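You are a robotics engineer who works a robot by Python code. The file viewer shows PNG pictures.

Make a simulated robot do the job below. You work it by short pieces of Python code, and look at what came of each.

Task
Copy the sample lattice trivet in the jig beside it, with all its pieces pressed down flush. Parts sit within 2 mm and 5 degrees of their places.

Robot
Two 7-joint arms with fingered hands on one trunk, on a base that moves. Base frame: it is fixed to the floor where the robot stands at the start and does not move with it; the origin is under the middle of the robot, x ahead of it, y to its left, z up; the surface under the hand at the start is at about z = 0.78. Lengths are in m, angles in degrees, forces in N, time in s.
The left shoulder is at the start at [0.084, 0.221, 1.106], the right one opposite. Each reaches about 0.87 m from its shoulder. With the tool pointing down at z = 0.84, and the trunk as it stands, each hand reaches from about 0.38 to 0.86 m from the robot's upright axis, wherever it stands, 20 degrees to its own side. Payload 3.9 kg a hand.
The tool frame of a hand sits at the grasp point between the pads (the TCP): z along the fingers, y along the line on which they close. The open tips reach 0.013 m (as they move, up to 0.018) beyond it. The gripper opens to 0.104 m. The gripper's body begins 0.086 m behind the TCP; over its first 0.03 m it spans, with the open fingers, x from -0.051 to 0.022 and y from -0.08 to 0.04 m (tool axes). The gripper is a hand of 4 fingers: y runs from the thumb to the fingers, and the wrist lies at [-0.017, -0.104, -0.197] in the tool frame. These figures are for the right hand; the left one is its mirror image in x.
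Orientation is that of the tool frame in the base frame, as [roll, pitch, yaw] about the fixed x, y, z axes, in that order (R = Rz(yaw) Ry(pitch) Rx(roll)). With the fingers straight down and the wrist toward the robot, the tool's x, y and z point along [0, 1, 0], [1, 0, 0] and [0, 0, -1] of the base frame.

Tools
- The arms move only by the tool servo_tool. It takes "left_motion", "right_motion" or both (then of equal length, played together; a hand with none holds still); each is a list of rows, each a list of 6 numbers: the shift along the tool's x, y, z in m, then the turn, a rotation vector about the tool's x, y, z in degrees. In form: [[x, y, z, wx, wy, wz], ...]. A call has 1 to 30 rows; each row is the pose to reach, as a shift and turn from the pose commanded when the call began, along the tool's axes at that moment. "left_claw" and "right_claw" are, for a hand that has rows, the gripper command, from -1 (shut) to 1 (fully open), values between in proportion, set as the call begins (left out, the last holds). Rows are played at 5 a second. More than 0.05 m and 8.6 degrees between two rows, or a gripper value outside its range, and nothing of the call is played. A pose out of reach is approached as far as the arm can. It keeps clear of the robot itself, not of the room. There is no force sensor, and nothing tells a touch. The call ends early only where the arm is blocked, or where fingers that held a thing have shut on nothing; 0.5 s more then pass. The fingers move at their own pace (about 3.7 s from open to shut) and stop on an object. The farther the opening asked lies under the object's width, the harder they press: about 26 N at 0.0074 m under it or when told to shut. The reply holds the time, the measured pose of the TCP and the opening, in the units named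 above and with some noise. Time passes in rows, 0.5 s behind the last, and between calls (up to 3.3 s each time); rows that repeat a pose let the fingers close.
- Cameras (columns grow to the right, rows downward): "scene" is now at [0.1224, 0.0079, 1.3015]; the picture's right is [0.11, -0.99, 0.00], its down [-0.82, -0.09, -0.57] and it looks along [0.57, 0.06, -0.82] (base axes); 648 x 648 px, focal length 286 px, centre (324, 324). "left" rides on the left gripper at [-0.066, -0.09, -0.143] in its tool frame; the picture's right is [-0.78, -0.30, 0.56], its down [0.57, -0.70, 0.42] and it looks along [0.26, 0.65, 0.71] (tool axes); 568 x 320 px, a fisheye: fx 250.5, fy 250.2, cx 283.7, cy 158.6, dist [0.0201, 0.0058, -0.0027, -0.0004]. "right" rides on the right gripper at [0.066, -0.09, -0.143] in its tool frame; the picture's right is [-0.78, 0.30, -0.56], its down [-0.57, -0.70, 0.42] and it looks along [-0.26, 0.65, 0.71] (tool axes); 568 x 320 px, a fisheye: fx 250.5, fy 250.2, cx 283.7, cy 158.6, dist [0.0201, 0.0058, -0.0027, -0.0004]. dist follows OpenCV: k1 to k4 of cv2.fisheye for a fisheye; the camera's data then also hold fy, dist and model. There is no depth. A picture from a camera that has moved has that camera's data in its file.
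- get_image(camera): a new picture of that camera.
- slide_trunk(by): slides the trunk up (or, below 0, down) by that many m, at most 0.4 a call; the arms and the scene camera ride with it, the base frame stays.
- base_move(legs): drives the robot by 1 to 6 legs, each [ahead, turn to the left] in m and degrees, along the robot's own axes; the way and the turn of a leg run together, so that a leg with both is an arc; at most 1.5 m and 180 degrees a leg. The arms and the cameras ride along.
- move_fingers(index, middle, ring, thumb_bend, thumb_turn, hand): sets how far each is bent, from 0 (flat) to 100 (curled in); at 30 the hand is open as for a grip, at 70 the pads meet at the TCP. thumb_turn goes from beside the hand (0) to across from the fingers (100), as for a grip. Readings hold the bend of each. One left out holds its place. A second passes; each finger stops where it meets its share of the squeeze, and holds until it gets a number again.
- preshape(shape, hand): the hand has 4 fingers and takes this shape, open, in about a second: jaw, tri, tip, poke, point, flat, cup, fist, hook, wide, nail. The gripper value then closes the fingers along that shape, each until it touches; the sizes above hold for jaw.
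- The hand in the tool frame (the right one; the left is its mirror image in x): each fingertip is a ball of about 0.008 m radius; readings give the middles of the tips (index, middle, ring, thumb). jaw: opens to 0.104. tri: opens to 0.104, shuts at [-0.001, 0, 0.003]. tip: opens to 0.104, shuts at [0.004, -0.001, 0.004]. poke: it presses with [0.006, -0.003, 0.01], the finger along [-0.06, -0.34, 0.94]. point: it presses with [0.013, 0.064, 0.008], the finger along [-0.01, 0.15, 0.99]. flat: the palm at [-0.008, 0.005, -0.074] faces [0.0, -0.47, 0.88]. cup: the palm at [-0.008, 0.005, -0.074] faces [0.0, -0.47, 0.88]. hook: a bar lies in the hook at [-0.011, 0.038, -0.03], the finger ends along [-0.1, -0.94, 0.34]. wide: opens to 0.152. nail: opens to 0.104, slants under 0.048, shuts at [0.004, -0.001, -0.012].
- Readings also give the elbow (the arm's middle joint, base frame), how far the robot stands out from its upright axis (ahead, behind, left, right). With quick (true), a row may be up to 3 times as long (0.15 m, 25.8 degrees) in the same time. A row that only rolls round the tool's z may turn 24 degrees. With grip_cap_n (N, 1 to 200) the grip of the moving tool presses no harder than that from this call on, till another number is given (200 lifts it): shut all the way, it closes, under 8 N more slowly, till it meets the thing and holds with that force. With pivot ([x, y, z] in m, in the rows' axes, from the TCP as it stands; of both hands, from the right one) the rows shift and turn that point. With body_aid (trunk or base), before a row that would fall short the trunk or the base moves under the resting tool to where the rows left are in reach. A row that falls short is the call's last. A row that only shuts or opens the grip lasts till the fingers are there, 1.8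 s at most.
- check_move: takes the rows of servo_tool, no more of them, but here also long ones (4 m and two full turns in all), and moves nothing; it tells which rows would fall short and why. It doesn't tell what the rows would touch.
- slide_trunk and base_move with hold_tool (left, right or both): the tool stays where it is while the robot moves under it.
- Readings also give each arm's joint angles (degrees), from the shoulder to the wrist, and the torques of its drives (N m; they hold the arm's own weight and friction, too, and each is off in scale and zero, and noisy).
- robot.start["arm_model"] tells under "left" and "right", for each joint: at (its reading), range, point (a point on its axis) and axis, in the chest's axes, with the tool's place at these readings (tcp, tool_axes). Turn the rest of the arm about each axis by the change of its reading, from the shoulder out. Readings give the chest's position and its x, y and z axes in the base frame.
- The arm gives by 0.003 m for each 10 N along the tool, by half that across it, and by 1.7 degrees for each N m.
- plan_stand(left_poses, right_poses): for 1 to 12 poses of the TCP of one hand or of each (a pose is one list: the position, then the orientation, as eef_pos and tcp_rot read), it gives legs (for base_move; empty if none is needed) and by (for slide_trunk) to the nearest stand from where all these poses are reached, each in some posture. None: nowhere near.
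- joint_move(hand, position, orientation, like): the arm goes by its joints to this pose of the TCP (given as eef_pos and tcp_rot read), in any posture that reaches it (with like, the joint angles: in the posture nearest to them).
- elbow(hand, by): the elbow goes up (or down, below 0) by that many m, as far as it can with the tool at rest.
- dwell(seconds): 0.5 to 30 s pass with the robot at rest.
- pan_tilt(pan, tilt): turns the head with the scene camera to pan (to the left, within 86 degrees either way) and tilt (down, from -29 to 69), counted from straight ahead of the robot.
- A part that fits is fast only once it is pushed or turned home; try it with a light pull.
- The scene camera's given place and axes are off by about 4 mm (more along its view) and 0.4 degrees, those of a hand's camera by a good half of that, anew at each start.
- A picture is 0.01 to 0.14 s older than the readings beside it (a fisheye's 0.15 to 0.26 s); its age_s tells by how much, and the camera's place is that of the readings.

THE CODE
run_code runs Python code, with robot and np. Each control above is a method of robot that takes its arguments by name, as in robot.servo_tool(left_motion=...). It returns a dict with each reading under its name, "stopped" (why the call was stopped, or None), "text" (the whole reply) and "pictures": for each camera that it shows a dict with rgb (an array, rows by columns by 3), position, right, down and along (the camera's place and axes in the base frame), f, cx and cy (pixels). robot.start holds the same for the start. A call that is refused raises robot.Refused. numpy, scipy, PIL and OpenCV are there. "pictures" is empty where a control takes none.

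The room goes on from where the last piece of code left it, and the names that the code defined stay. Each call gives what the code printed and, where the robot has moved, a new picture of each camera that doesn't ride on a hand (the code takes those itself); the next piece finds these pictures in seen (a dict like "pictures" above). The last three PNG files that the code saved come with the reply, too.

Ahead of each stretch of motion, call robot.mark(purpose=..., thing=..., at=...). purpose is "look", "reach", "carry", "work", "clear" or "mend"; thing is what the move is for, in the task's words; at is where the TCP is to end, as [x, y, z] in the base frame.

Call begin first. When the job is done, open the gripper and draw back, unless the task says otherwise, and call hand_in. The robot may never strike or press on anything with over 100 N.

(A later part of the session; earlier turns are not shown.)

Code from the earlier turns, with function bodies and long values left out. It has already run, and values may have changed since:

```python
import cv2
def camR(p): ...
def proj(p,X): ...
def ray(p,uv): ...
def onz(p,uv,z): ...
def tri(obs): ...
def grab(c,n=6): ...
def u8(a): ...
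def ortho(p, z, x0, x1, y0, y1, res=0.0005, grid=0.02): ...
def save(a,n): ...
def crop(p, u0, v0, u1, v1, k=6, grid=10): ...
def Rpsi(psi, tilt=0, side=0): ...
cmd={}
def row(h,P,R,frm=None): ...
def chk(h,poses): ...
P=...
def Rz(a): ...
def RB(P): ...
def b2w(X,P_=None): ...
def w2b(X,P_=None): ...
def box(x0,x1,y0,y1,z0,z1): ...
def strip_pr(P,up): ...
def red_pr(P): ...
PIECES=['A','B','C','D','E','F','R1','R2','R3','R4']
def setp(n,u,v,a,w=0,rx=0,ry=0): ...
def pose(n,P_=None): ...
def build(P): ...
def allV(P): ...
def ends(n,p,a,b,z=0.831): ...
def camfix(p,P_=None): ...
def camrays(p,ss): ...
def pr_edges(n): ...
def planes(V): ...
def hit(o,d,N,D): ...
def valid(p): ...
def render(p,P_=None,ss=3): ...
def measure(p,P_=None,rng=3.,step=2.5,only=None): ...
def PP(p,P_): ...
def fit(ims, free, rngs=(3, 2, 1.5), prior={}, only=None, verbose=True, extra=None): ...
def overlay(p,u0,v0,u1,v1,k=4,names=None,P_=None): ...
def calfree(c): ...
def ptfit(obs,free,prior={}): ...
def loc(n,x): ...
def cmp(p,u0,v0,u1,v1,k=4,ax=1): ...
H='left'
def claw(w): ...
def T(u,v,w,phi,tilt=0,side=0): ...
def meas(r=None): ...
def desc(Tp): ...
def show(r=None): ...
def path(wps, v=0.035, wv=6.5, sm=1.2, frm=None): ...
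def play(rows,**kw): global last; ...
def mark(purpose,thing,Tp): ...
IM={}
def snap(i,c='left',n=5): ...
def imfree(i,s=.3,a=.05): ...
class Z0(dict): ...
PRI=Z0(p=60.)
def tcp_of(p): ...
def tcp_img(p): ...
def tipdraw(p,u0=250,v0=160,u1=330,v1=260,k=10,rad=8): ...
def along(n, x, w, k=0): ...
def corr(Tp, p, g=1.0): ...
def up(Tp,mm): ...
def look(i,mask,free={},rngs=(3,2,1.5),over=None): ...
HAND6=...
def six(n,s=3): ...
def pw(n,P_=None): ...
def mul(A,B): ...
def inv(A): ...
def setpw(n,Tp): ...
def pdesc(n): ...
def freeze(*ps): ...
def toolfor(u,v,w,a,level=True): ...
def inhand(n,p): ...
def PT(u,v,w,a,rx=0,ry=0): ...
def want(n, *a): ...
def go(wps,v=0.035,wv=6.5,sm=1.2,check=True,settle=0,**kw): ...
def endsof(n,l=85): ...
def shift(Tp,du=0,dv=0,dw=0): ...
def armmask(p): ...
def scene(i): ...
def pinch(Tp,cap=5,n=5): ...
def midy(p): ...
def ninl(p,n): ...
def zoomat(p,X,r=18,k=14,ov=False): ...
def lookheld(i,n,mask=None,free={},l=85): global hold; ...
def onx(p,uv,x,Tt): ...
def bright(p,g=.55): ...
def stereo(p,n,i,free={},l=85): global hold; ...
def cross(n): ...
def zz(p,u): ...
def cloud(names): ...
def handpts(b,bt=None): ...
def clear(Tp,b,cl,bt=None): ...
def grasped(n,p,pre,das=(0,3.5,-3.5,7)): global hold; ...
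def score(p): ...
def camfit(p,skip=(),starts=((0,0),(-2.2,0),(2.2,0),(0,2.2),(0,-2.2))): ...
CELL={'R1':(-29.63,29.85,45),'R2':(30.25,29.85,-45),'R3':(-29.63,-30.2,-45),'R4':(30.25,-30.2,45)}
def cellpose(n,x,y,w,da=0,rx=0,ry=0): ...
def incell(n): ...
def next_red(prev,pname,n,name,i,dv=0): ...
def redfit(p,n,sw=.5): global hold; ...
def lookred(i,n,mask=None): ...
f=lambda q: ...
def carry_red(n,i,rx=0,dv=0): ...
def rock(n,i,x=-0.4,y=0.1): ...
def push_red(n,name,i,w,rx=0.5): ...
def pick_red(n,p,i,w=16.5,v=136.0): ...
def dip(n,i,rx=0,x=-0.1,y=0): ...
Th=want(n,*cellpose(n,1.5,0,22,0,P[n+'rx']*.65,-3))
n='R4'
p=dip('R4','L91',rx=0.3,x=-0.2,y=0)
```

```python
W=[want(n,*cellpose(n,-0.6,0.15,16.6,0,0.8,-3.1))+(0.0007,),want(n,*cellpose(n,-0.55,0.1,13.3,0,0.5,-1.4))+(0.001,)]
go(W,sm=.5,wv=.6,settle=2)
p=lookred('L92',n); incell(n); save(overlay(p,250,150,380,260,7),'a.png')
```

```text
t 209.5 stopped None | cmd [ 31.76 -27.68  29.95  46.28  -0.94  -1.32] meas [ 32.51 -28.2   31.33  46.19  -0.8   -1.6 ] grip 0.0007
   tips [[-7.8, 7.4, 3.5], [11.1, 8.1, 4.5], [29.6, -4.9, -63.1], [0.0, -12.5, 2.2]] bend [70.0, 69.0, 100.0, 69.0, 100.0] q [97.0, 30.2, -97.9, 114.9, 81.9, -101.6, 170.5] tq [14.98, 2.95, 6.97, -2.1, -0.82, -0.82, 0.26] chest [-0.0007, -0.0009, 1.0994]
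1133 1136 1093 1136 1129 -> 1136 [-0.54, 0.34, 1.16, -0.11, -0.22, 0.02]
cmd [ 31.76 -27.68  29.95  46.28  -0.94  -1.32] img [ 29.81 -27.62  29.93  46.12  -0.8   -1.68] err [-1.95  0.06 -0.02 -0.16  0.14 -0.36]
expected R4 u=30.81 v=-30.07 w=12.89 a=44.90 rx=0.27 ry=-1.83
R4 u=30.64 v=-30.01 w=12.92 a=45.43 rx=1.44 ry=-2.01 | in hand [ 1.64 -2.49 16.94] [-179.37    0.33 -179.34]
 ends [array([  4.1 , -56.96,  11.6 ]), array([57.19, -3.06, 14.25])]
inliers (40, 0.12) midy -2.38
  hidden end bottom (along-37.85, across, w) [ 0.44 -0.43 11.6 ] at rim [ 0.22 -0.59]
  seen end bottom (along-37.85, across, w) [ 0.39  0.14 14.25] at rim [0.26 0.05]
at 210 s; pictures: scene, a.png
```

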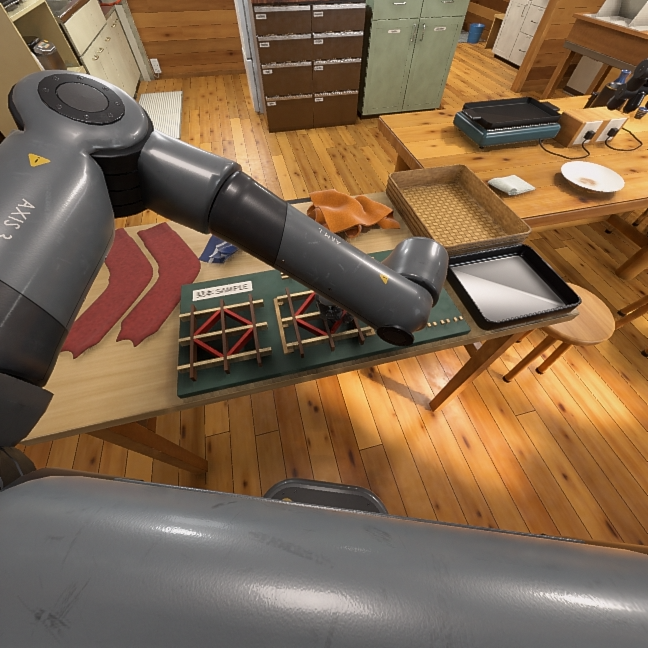

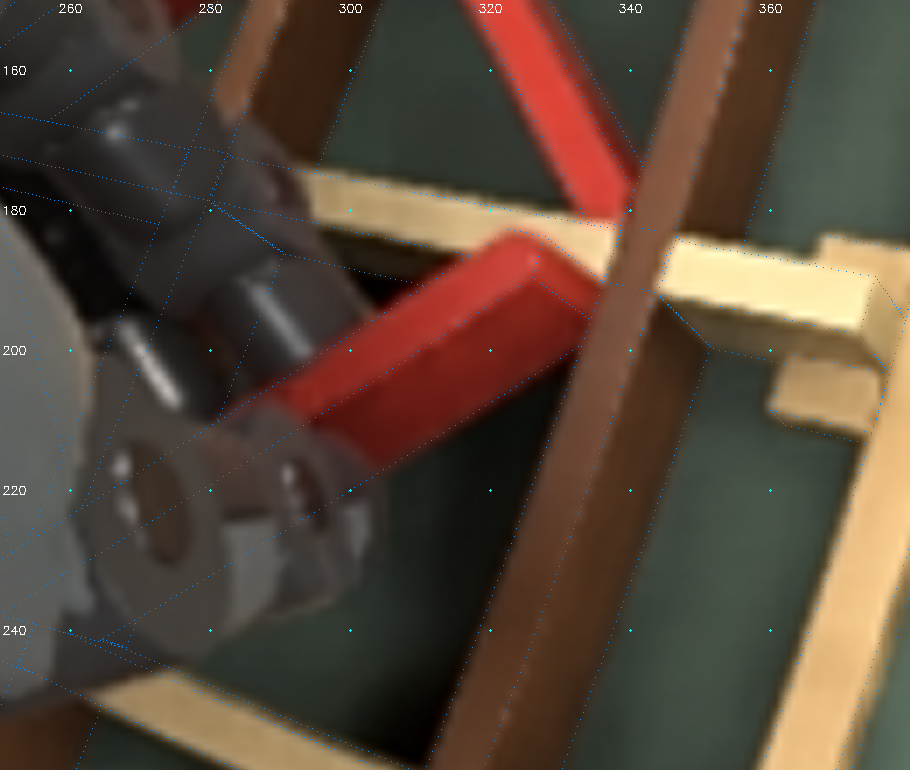

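```python
p=push_red('R4','fourth red brace','L93',6.2,1.2)
c0=cmd[H]; Th=T(36,-31,50,0,-15); mark('clear','fourth red brace',Th)
play([[0]*6],left_claw=claw(13)); setp('R4',*CELL['R4'])
go([up(c0,10)+(0.006,),up(c0,22)+(0.012,),Th],settle=0)
r=robot.preshape(shape='poke',hand='left'); last=r; show()
p=snap('L94'); save(cv2.resize(bright(p,.6)['rgb'],None,fx=2,fy=2,interpolation=cv2.INTER_CUBIC),'b.png')
```

```text
t 210.8 stopped None | cmd [ 31.59 -27.57  23.14  45.82  -0.72   0.59] meas [ 31.84 -26.56  24.53  45.76  -0.8    0.6 ] grip 0.0007
   tips [[-7.8, 7.4, 3.5], [11.1, 8.1, 4.5], [29.6, -4.9, -63.1], [0.0, -12.5, 2.2]] bend [70.0, 69.0, 100.0, 69.0, 100.0] q [96.4, 29.2, -98.0, 113.0, 82.7, -101.6, 168.3] tq [15.11, 1.96, 7.53, -1.85, -0.63, -0.8, 0.2] chest [-0.0007, -0.0007, 1.0994]
1085 1080 307 608 644 -> 1078 [-2.32, 0.78, 1.95, -0.14, -0.33, 0.29]
cmd [ 31.59 -27.57  23.14  45.82  -0.72   0.59] img [ 30.43 -27.66  22.7   45.82  -0.74   0.24] err [-1.16 -0.09 -0.44  0.   -0.02 -0.35]
expected R4 u=30.87 v=-30.48 w=5.74 a=45.16 rx=1.37 ry=-0.09
R4 u=30.73 v=-30.34 w=5.77 a=46.49 rx=2.03 ry=-0.26 | in hand [ 1.64 -2.3  16.91] [-178.71    0.49  179.33]
 ends [array([  4.67, -57.79,   5.6 ]), array([56.78, -2.89,  5.94])]
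inliers (31, 0.08) midy -2.38
  hidden end bottom (along-37.85, across, w) [ 0.25 -1.42  5.6 ] at rim [ 0.2  -1.86]
  seen end bottom (along-37.85, across, w) [0.22 0.55 5.94] at rim [0.18 0.13]
 idx 3.9(B) mat 10.5; mid 2.5(D) mat 10.6; th 10.8(E) mat 11.5; |  idx 0.8(B) mat 10.6; mid -0.1(D) mat 10.6; th 8.0(E) mat 11.4;
t 212.3 stopped None | cmd [ 31.59 -27.57  23.14  45.82  -0.72   0.59] meas [ 32.12 -26.66  24.53  45.76  -0.8    0.6 ] grip 0.0112
   tips [[-8.4, 13.8, 4.5], [10.4, 14.0, 3.8], [30.0, -6.5, -55.0], [0.5, -16.1, 2.5]] bend [65.0, 65.0, 96.0, 66.0, 100.0] q [96.4, 29.2, -98.0, 113.0, 82.7, -101.6, 168.3] tq [15.12, 2.65, 7.27, -1.56, -0.7, -0.87, 0.27] chest [-0.0006, -0.0009, 1.0994]
t 215.1 stopped None | cmd [ 36. -31.  50.   0. -15.   0.] meas [ 35.33 -29.79  52.63   0.14 -14.8    0.1 ] grip 0.0112
   tips [[-8.1, 15.1, 3.7], [10.4, 14.0, 3.8], [29.9, -6.7, -54.1], [0.5, -16.1, 2.5]] bend [65.0, 65.0, 95.0, 66.0, 100.0] q [108.3, 34.0, -114.6, 132.8, 50.1, -91.4, 149.3] tq [13.5, 3.84, 5.61, -1.48, -0.84, -0.86, 0.25] chest [0.0001, -0.0006, 1.1011]
t 216.7 stopped None | cmd [ 36. -31.  50.   0. -15.   0.] meas [ 35.05 -32.25  52.13   0.17 -14.7    0.  ] grip 0.0001
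   tips [[-7.3, -1.0, 1.5], [10.9, -2.9, -39.9], [30.2, -6.7, -49.2], [-17.1, -0.1, -34.4]] bend [72.0, 90.0, 92.0, 100.0, 86.0] q [108.2, 33.9, -114.5, 132.8, 50.2, -91.5, 149.5] tq [13.6, 3.36, 5.6, -1.53, -0.79, -0.81, 0.23] chest [0.0001, -0.0007, 1.1011]
at 217 s; pictures: scene, b.png
```

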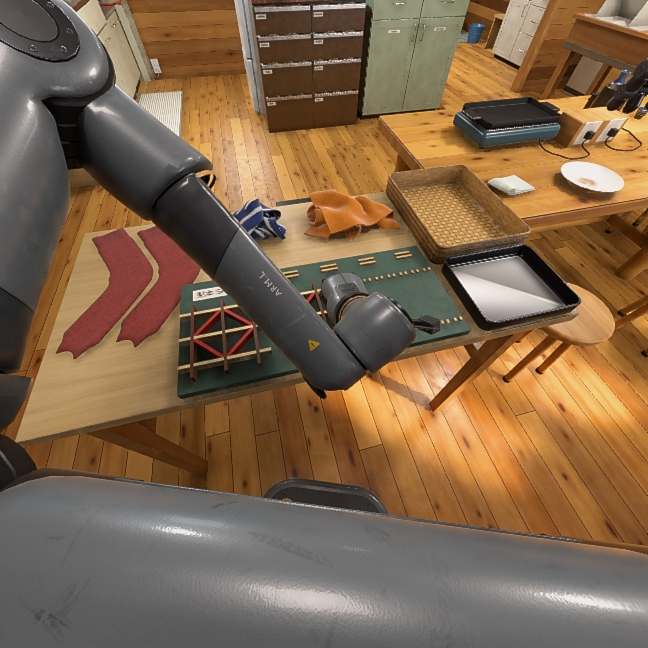

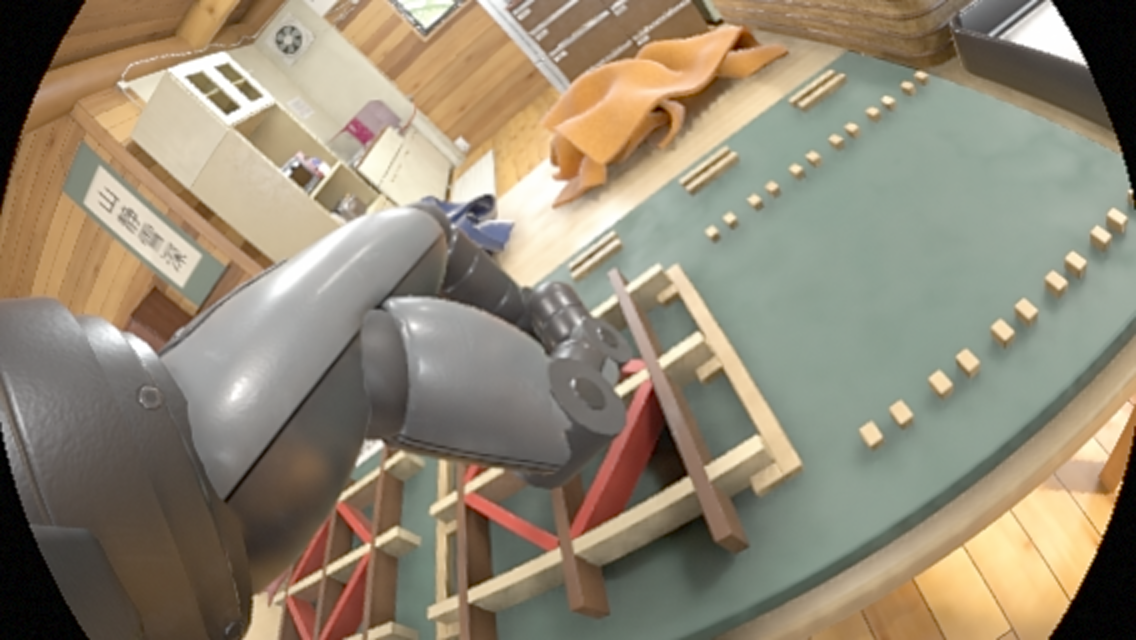

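```python
POKE=[(0,145),(75,150),(120,120),(190,98),(222,98),(265,138),(292,138),(305,160),(322,168),(322,180),(310,190),(316,212),(290,243),(262,247),(258,238),(186,222),(170,260),(125,300),(125,320),(0,320)]
print(type(HAND6))
p['mask']=[np.array(POKE) if isinstance(HAND6,np.ndarray) else POKE]; camfit(p,('R4',))
save(overlay(p,250,150,400,320,6),'a.png'); save(cv2.resize(bright(p,.55)['rgb'][150:320,250:400],None,fx=6,fy=6,interpolation=cv2.INTER_CUBIC),'b.png')
q=snap('Rr1','right'); save(cv2.resize(q['rgb'],None,fx=2,fy=2,interpolation=cv2.INTER_CUBIC),'c.png')
```

```text
<class 'list'>
1642 1649 1611 1642 1349 -> 1642 [-1.08, 0.56, 2.18, 0.13, -0.08, 0.03]
cmd [ 36. -31.  50.   0. -15.   0.] img [ 34.2  -31.91  50.48   0.23 -14.61   0.11] err [-1.8  -0.91  0.48  0.23  0.39  0.11]
at 217 s; pictures: a.png, b.png, c.png
```

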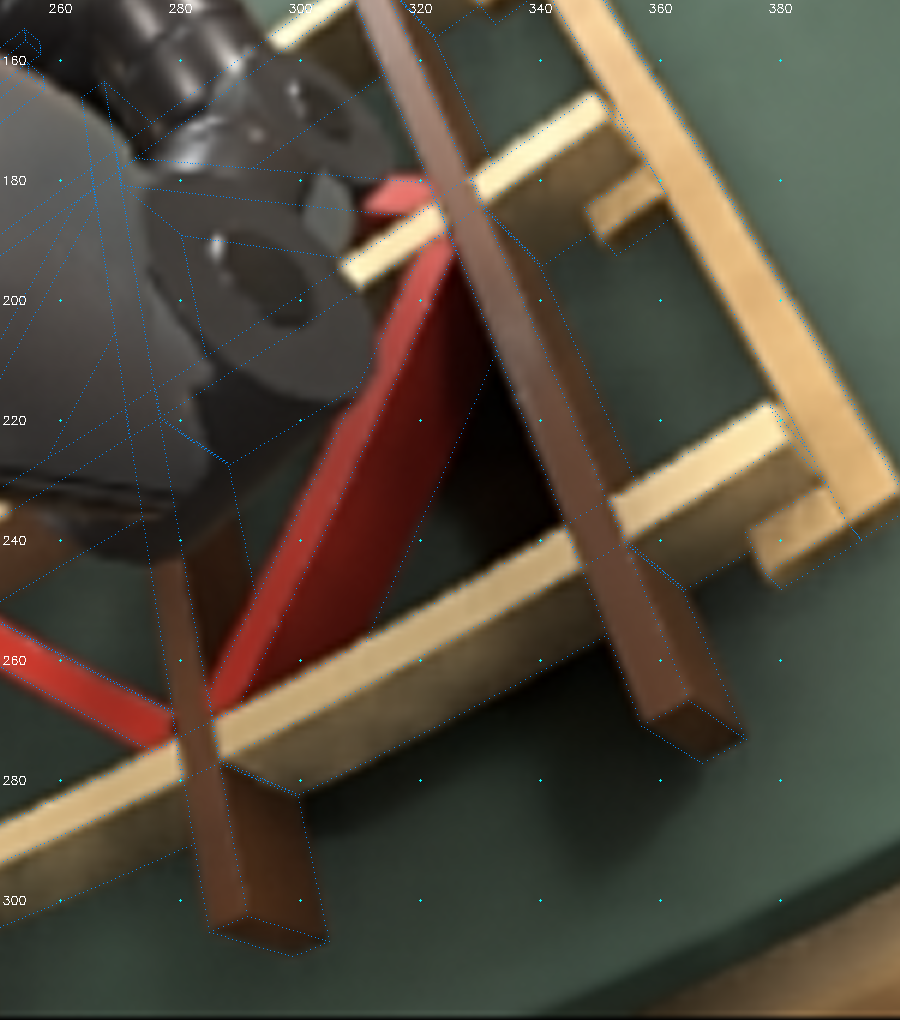

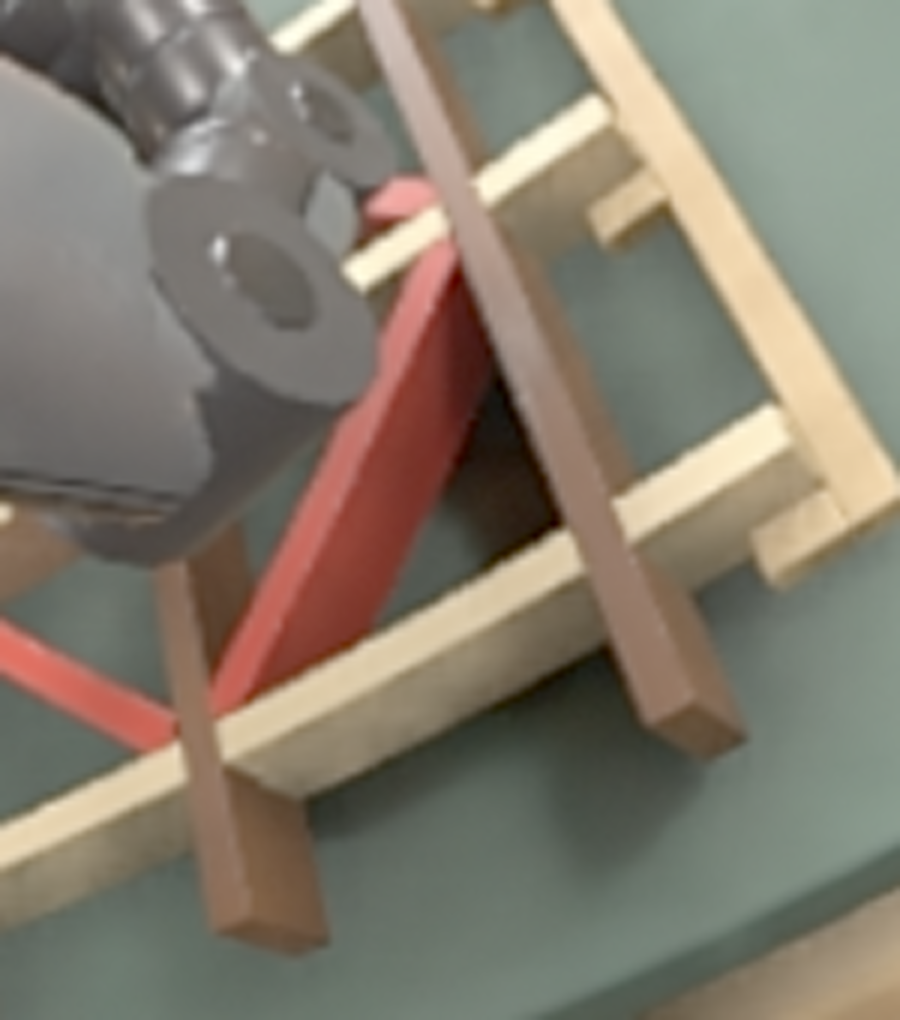

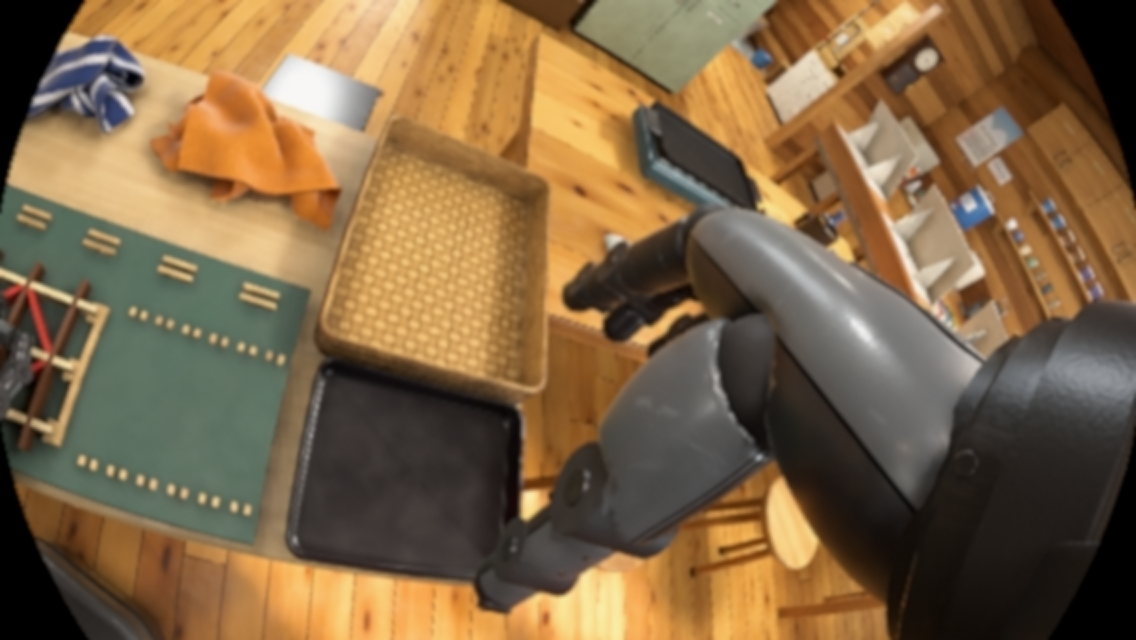

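```python
def Tpoke(u,v,w):
    X,R=T(u+1.3,v+0.4,w,0,-15); return X-R@np.array([-6.8,-3,10])/1000,R
tq0=np.array(last['left_joint_torques']) if 'left_joint_torques' in last else None
Tp=Tpoke(30.25,-30.2,12.5); mark('work','fourth red brace',Tp)
go([Tpoke(30.25,-30.2,21)+(0.009,),Tp+(0.003,)],sm=.8,settle=1,grip_cap_n=200)
p=snap('L95'); p['mask']=[POKE]; camfit(p); save(overlay(p,250,130,400,300,6),'a.png')
Tt=tcp_img(p); print(w2b(Tt[0]+Tt[1]@np.array(last['left_fingertips'][0])))
```

```text
t 218.4 stopped None | cmd [ 24.75 -29.49  22.94  -0.   -15.     0.  ] meas [ 25.23 -29.96  27.83   0.42 -15.    -0.21] grip 0.0001
   tips [[-7.2, 0.0, 2.2], [11.3, -4.1, -46.2], [29.8, -7.0, -53.9], [-7.3, -4.4, -40.1]] bend [71.0, 93.0, 95.0, 100.0, 100.0] q [105.5, 33.1, -117.8, 132.2, 45.7, -91.4, 151.8] tq [10.09, 0.81, 4.09, -0.8, -0.06, 0.87, 0.09] chest [-0.0007, -0.0004, 1.1009]
1248 1249 165 493 1247 -> 1250 [-1.64, -0.88, 1.33, -0.0, -0.12, 0.01]
cmd [ 24.75 -29.49  22.94  -0.   -15.     0.  ] img [ 24.08 -29.18  27.51   0.38 -14.97  -0.24] err [-0.67  0.31  4.57  0.38  0.03 -0.24]
[ 31.28431346 -28.56836371  25.41686575]
at 218 s; pictures: scene, a.png
```

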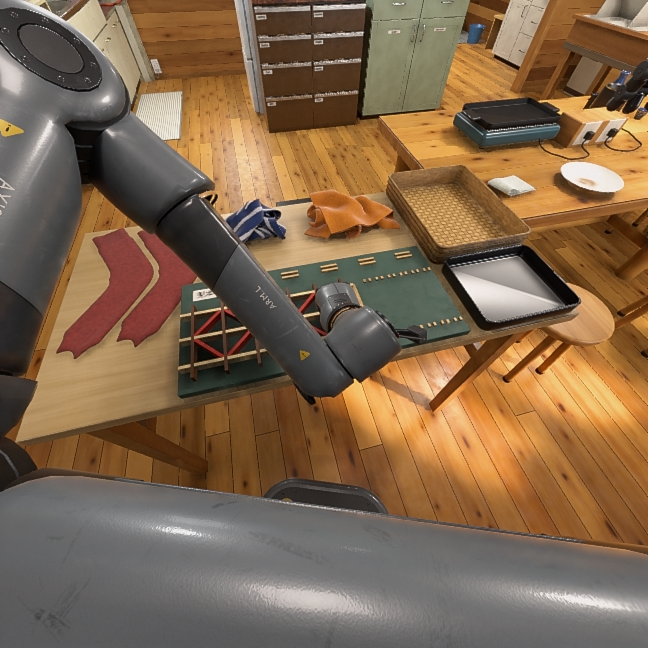

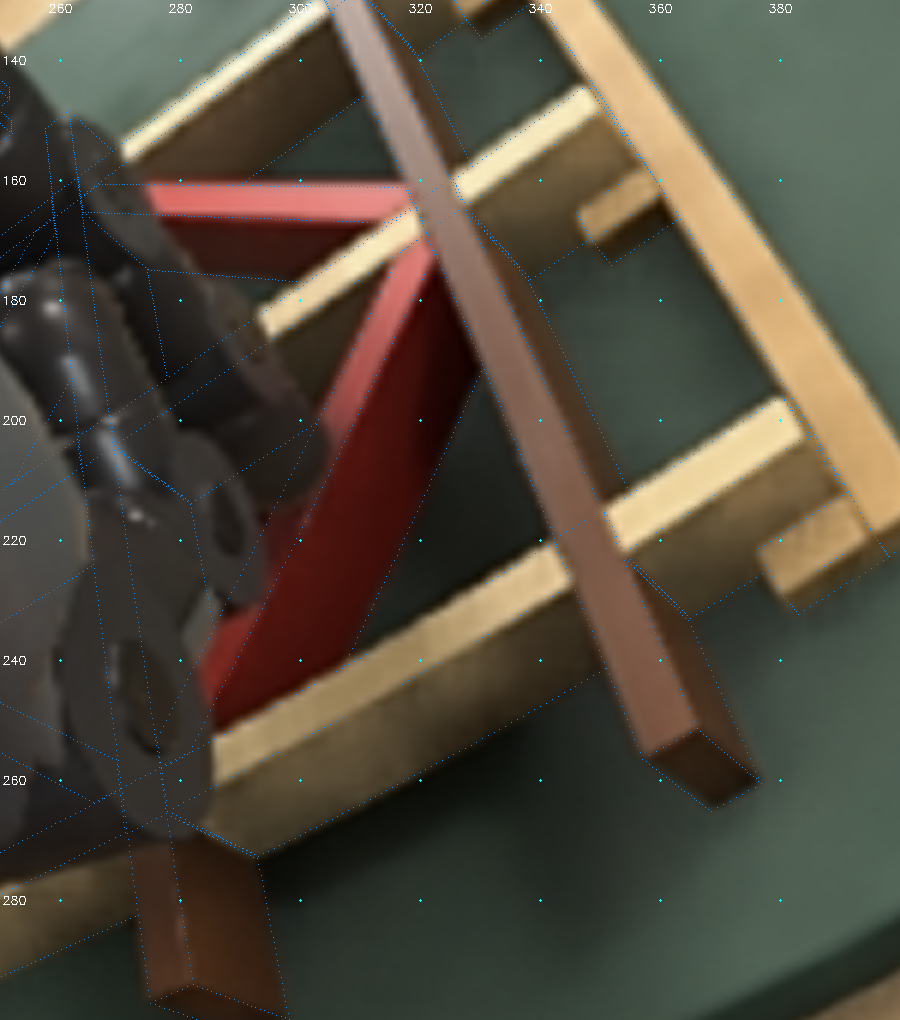

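```python
def Tpoke(u,v,w):
    X,R=T(u+0.6,v-0.8,w,0,-15); return X-R@np.array([-6.8,-3,10])/1000,R
POKE=[(0,145),(75,150),(120,120),(190,98),(222,98),(270,148),(306,200),(300,214),(294,232),(286,270),(262,270),(186,230),(170,260),(125,300),(125,320),(0,320)]
PR=[]
for k,(name,u,v) in enumerate([('right dark strip',60.2,-0.2),('second red brace',30.25,29.85),('middle dark strip',0.3,-0.2),('first red brace',-29.63,29.85),('left dark strip',-59.55,-0.2),('third red brace',-29.63,-30.2)]):
    c0=cmd[H]; Tp=Tpoke(u,v,12); mark('work',name,Tp)
    r=go([up(c0,16)+(0.008,),Tpoke(u,v,28)+(0.02,),Tpoke(u,v,20)+(0.006,),Tp+(0.003,)],sm=.8)
    q=snap('L%d'%(96+k)); q['mask']=[POKE]; PR.append(q)
    give=desc(tcp_of(q))[2]-desc(Tp)[2]; print(name,'give',round(give,1)); assert 2<give<9
save(np.vstack([np.hstack([cv2.resize(bright(q,.6)['rgb'][110:300,230:430],None,fx=2,fy=2,interpolation=cv2.INTER_CUBIC) for q in PR[j:j+3]]) for j in (0,3)]),'a.png')
```

```text
t 220.5 stopped None | cmd [ 54.    -0.69  22.44  -0.   -15.     0.  ] meas [ 54.75  -1.61  28.43   0.19 -15.1   -0.1 ] grip 0.0001
   tips [[-7.0, -1.0, 3.3], [11.3, -4.1, -46.2], [29.8, -7.0, -53.9], [-7.4, -3.2, -39.5]] bend [71.0, 93.0, 95.0, 100.0, 100.0] q [104.8, 31.1, -116.5, 124.2, 46.6, -87.8, 147.0] tq [10.17, 0.83, 3.91, -1.13, 0.0, 0.09, 0.02] chest [-0.0008, -0.0, 1.1024]
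right dark strip give 5.7
t 222.8 stopped None | cmd [ 24.05  29.36  22.44  -0.   -15.     0.  ] meas [ 24.19  31.41  26.23   0.22 -15.2   -0.21] grip 0.0001
   tips [[-6.4, -0.2, 3.2], [11.3, -4.1, -46.2], [29.8, -7.0, -53.9], [-7.4, -3.2, -39.5]] bend [71.0, 93.0, 95.0, 100.0, 100.0] q [105.3, 37.9, -120.9, 126.3, 41.9, -83.7, 145.5] tq [10.99, -0.01, 4.4, -1.07, -0.23, 0.66, 0.13] chest [-0.0009, 0.0002, 1.1024]
second red brace give 3.2
t 224.8 stopped None | cmd [ -5.9   -0.69  22.44  -0.   -15.     0.  ] meas [ -6.65  -1.89  27.83   0.22 -15.2   -0.21] grip 0.0001
   tips [[-6.4, -0.2, 3.2], [11.3, -4.1, -46.2], [29.8, -7.0, -53.9], [-7.4, -3.2, -39.5]] bend [71.0, 93.0, 95.0, 100.0, 100.0] q [102.1, 41.9, -120.2, 134.4, 37.9, -90.1, 147.6] tq [10.57, -0.4, 3.88, -0.44, -0.13, 0.29, 0.12] chest [-0.0009, 0.0001, 1.102]
middle dark strip give 4.9
t 227.1 stopped None | cmd [-35.83  29.36  22.44  -0.   -15.     0.  ] meas [-34.9   29.62  28.23   0.25 -15.2   -0.31] grip 0.0001
   tips [[-6.4, -0.2, 3.2], [11.3, -4.1, -46.2], [29.8, -7.0, -53.9], [-7.4, -3.2, -39.5]] bend [71.0, 93.0, 95.0, 100.0, 100.0] q [98.9, 50.5, -121.9, 135.0, 30.8, -87.0, 142.5] tq [9.53, 0.69, 3.87, -0.45, -0.03, 0.38, -0.01] chest [-0.0009, -0.0001, 1.1029]
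first red brace give 5.1
t 229.2 stopped None | cmd [-65.75  -0.69  22.44  -0.   -15.     0.  ] meas [-67.4   -0.71  27.73   0.22 -15.2   -0.21] grip 0.0001
   tips [[-6.4, -0.2, 3.2], [11.3, -4.1, -46.2], [29.8, -7.0, -53.9], [-7.4, -3.2, -39.5]] bend [71.0, 93.0, 95.0, 100.0, 100.0] q [95.0, 55.1, -122.6, 142.5, 25.3, -92.6, 143.2] tq [8.72, -2.0, 3.79, -0.2, -0.17, 0.98, 0.14] chest [-0.0009, 0.0002, 1.1025]
left dark strip give 4.8
t 231.5 stopped None | cmd [-35.83 -30.69  22.44  -0.   -15.     0.  ] meas [-35.18 -31.57  27.33   0.22 -15.2   -0.21] grip 0.0001
   tips [[-7.3, -1.1, 2.9], [11.3, -4.1, -46.2], [29.8, -7.0, -53.9], [-7.4, -3.2, -39.5]] bend [71.0, 93.0, 95.0, 100.0, 100.0] q [93.1, 46.5, -116.8, 141.3, 31.0, -99.2, 146.1] tq [9.35, -1.21, 4.13, 0.22, -0.12, 0.75, 0.1] chest [-0.001, -0.0, 1.1025]
third red brace give 5.2
at 231 s; pictures: scene, a.png
```

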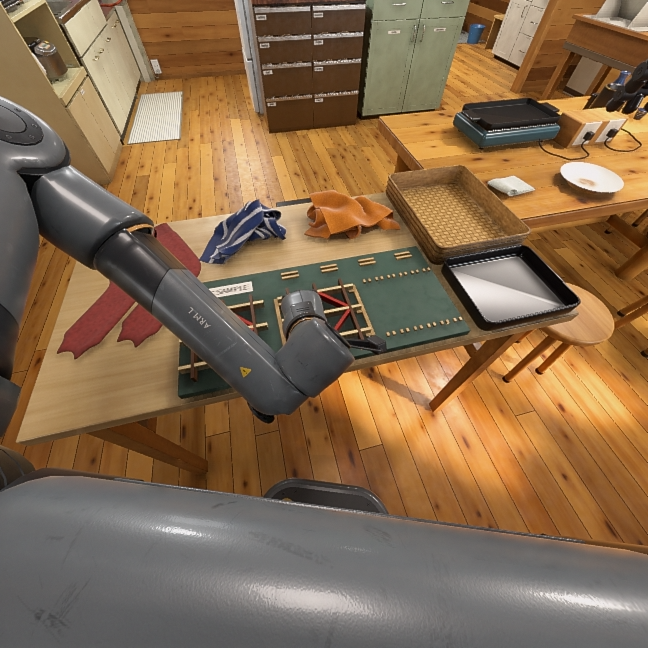

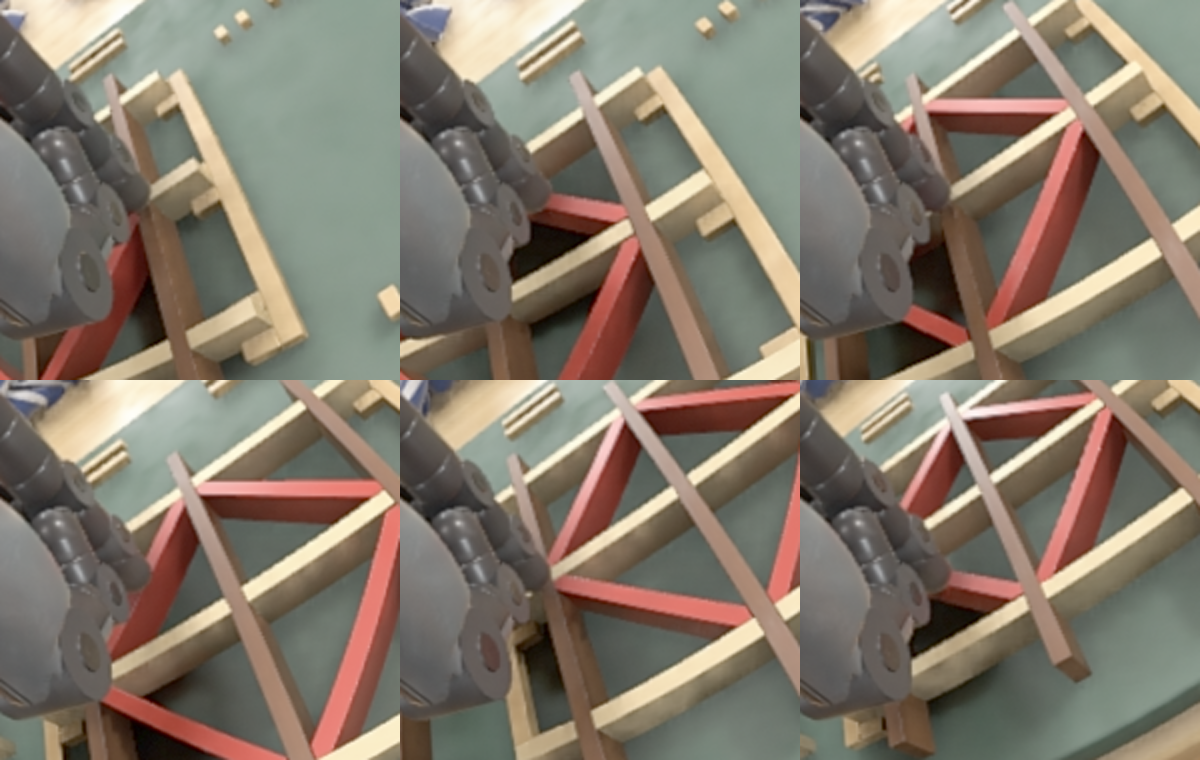

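```python
for q in PR: camfit(q)
ims=PR+[IM['L95'],IM['L94']]
for q in ims: q.pop('over',None)
fr={}
for q in ims: fr.update(imfree(q['id'],1.5,.2))
for m in PIECES: fr.update(six(m,2))
fit(ims,fr,rngs=(2,1.5,1.5),prior=PRI,verbose=False)
for m in PIECES: print(pdesc(m))
```

```text
1367 1370 1294 1362 1280 -> 1361 [-0.7, -0.25, 1.73, 0.17, -0.08, -0.2]
cmd [-35.83 -30.69  22.44  -0.   -15.     0.  ] img [ 54.19  -1.04  27.53   0.2  -14.83  -0.06] err [90.02 29.65  5.09  0.2   0.17 -0.06]
939 1320 242 501 1318 -> 1326 [-2.45, -1.38, 0.7, -0.04, -0.22, -0.06]
cmd [-35.83 -30.69  22.44  -0.   -15.     0.  ] img [ 22.87  30.69  27.28   0.27 -15.08  -0.23] err [58.7  61.38  4.84  0.27 -0.08 -0.23]
1677 1679 1646 981 1676 -> 1681 [-1.3, -1.27, 1.24, 0.15, -0.22, -0.17]
cmd [-35.83 -30.69  22.44  -0.   -15.     0.  ] img [ -6.97  -0.58  27.63   0.23 -14.97  -0.19] err [28.86 30.11  5.19  0.23  0.03 -0.19]
1903 1891 392 603 1896 -> 1897 [-0.91, -0.33, 1.88, -0.02, 0.01, -0.01]
cmd [-35.83 -30.69  22.44  -0.   -15.     0.  ] img [-36.15  29.81  27.34   0.25 -15.24  -0.31] err [-0.32 60.5   4.9   0.25 -0.24 -0.31]
1995 2001 315 2009 1988 -> 2003 [-1.75, -0.12, 1.35, 0.14, -0.01, -0.09]
cmd [-35.83 -30.69  22.44  -0.   -15.     0.  ] img [-67.48  -0.22  27.46   0.24 -15.08  -0.14] err [-31.65  30.47   5.02   0.24  -0.08  -0.14]
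1594 1596 1598 1593 1597 -> 1592 [-1.35, -0.02, 0.84, 0.12, -0.25, 0.03]
cmd [-35.83 -30.69  22.44  -0.   -15.     0.  ] img [-36.29 -31.63  27.41   0.28 -15.09  -0.34] err [-0.46 -0.94  4.97  0.28 -0.09 -0.34]
A u=0.39 v=-60.06 w=0.06 a=179.99 rx=-0.26 ry=0.01
B u=0.33 v=0.25 w=0.27 a=179.98 rx=-1.00 ry=0.07
C u=0.17 v=60.56 w=0.10 a=0.11 rx=1.50 ry=0.09
D u=0.13 v=0.37 w=-0.06 a=-89.92 rx=-0.28 ry=0.29
E u=60.39 v=0.11 w=-0.03 a=-89.92 rx=-0.30 ry=-0.07
F u=-59.49 v=-0.62 w=0.32 a=-89.86 rx=-0.45 ry=-0.07
R1 u=-30.22 v=29.42 w=0.51 a=45.55 rx=0.46 ry=0.42
R2 u=30.10 v=31.02 w=-0.44 a=-44.47 rx=-0.12 ry=0.14
R3 u=-29.94 v=-30.25 w=0.22 a=-45.44 rx=-0.54 ry=0.21
R4 u=30.47 v=-30.57 w=0.26 a=44.85 rx=0.34 ry=0.40
at 231 s; pictures: none, as the robot has not moved
```

```python
c0=cmd[H]; Tk=(np.array([0.52,0.36,1.06]),T(0,0,0,-10,-10)[1]); mark('clear','lattice trivet',Tk)
go([up(c0,15)+(0.008,),up(c0,70)+(0.025,),Tk])
r=robot.preshape(shape='jaw',hand='left'); last=r; show()
s=scene('S27'); save(cv2.resize(bright(s,.65)['rgb'][262:392,170:390],None,fx=5.5,fy=5.5,interpolation=cv2.INTER_CUBIC),'a.png'); save(overlay(s,270,275,380,365,9),'c.png')
save(np.hstack([robot.start['pictures']['scene']['rgb'][150:460],s['rgb'][150:460]]).astype(np.uint8),'b.png')
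```

```text
t 237.6 stopped None | cmd [-278.19  150.11  261.33  -10.    -10.      0.  ] meas [-277.29  149.66  260.83   -9.93   -9.9     0.  ] grip 0.0001
   tips [[-6.8, 1.0, 3.5], [11.3, -4.1, -46.2], [29.8, -7.0, -53.9], [-7.4, -3.2, -39.5]] bend [71.0, 93.0, 95.0, 100.0, 100.0] q [28.7, 36.9, 13.7, 129.7, 29.5, -114.0, 24.4] tq [11.63, 6.11, 3.56, 1.64, -0.53, 0.99, 0.27] chest [-0.0005, -0.0005, 1.1008]
t 238.5 stopped None | cmd [-278.19  150.11  261.33  -10.    -10.      0.  ] meas [-277.18  149.94  260.53   -9.83  -10.      0.  ] grip 0.0932
   tips [[-12.1, 56.8, 3.6], [10.9, 52.9, 3.8], [33.7, 54.4, 1.3], [0.4, -57.0, 1.6]] bend [32.0, 35.0, 34.0, 35.0, 98.0] q [28.7, 36.9, 13.6, 129.7, 29.4, -113.9, 24.4] tq [12.12, 6.23, 3.45, 1.33, -0.46, 1.08, 0.28] chest [-0.0005, -0.0005, 1.1009]
at 239 s; pictures: scene, a.png, c.png, b.png
```

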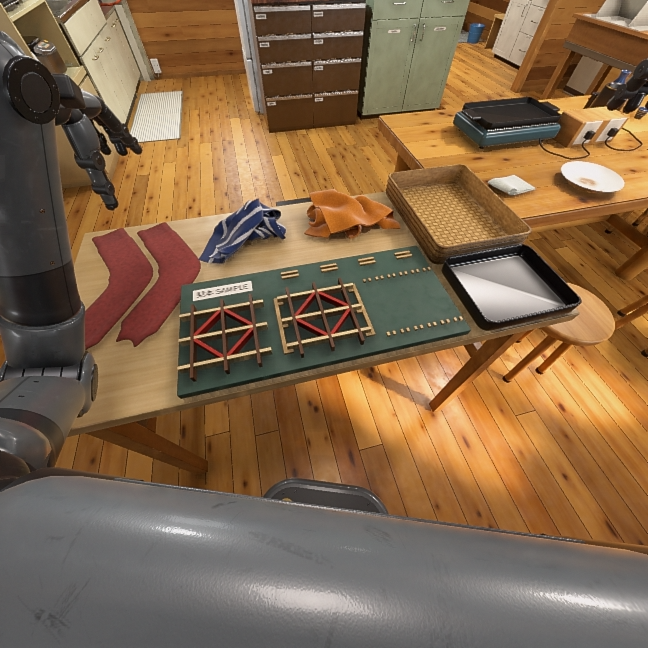

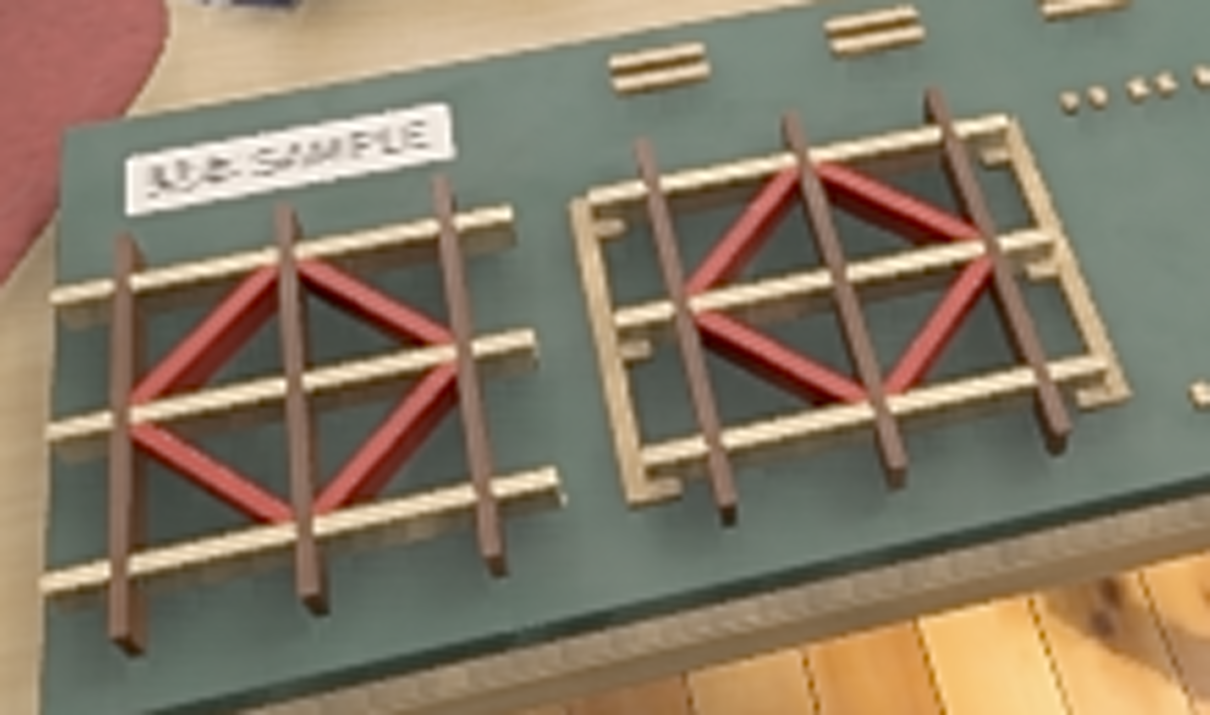

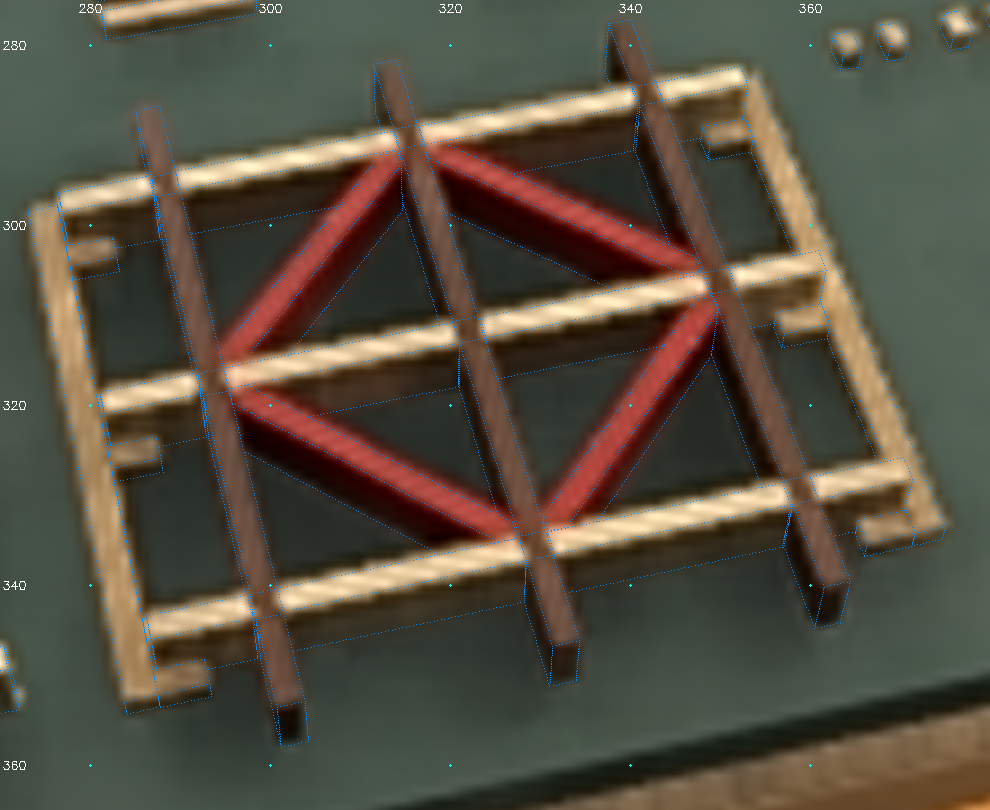

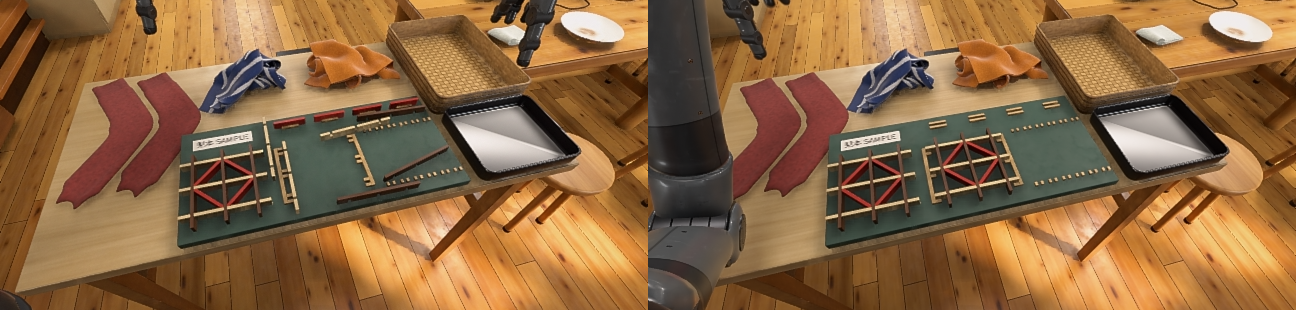

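```python
print({k:v for k,v in last.items() if 'elbow' in k or k=='stopped'})
```

```text
{'stopped': None, 'left_elbow': [0.2349, 0.3895, 0.9185], 'right_elbow': [0.2091, -0.4826, 1.1511]}
at 239 s; pictures: none, as the robot has not moved
```

Request:
hand_in()

```text
Handed in.
```

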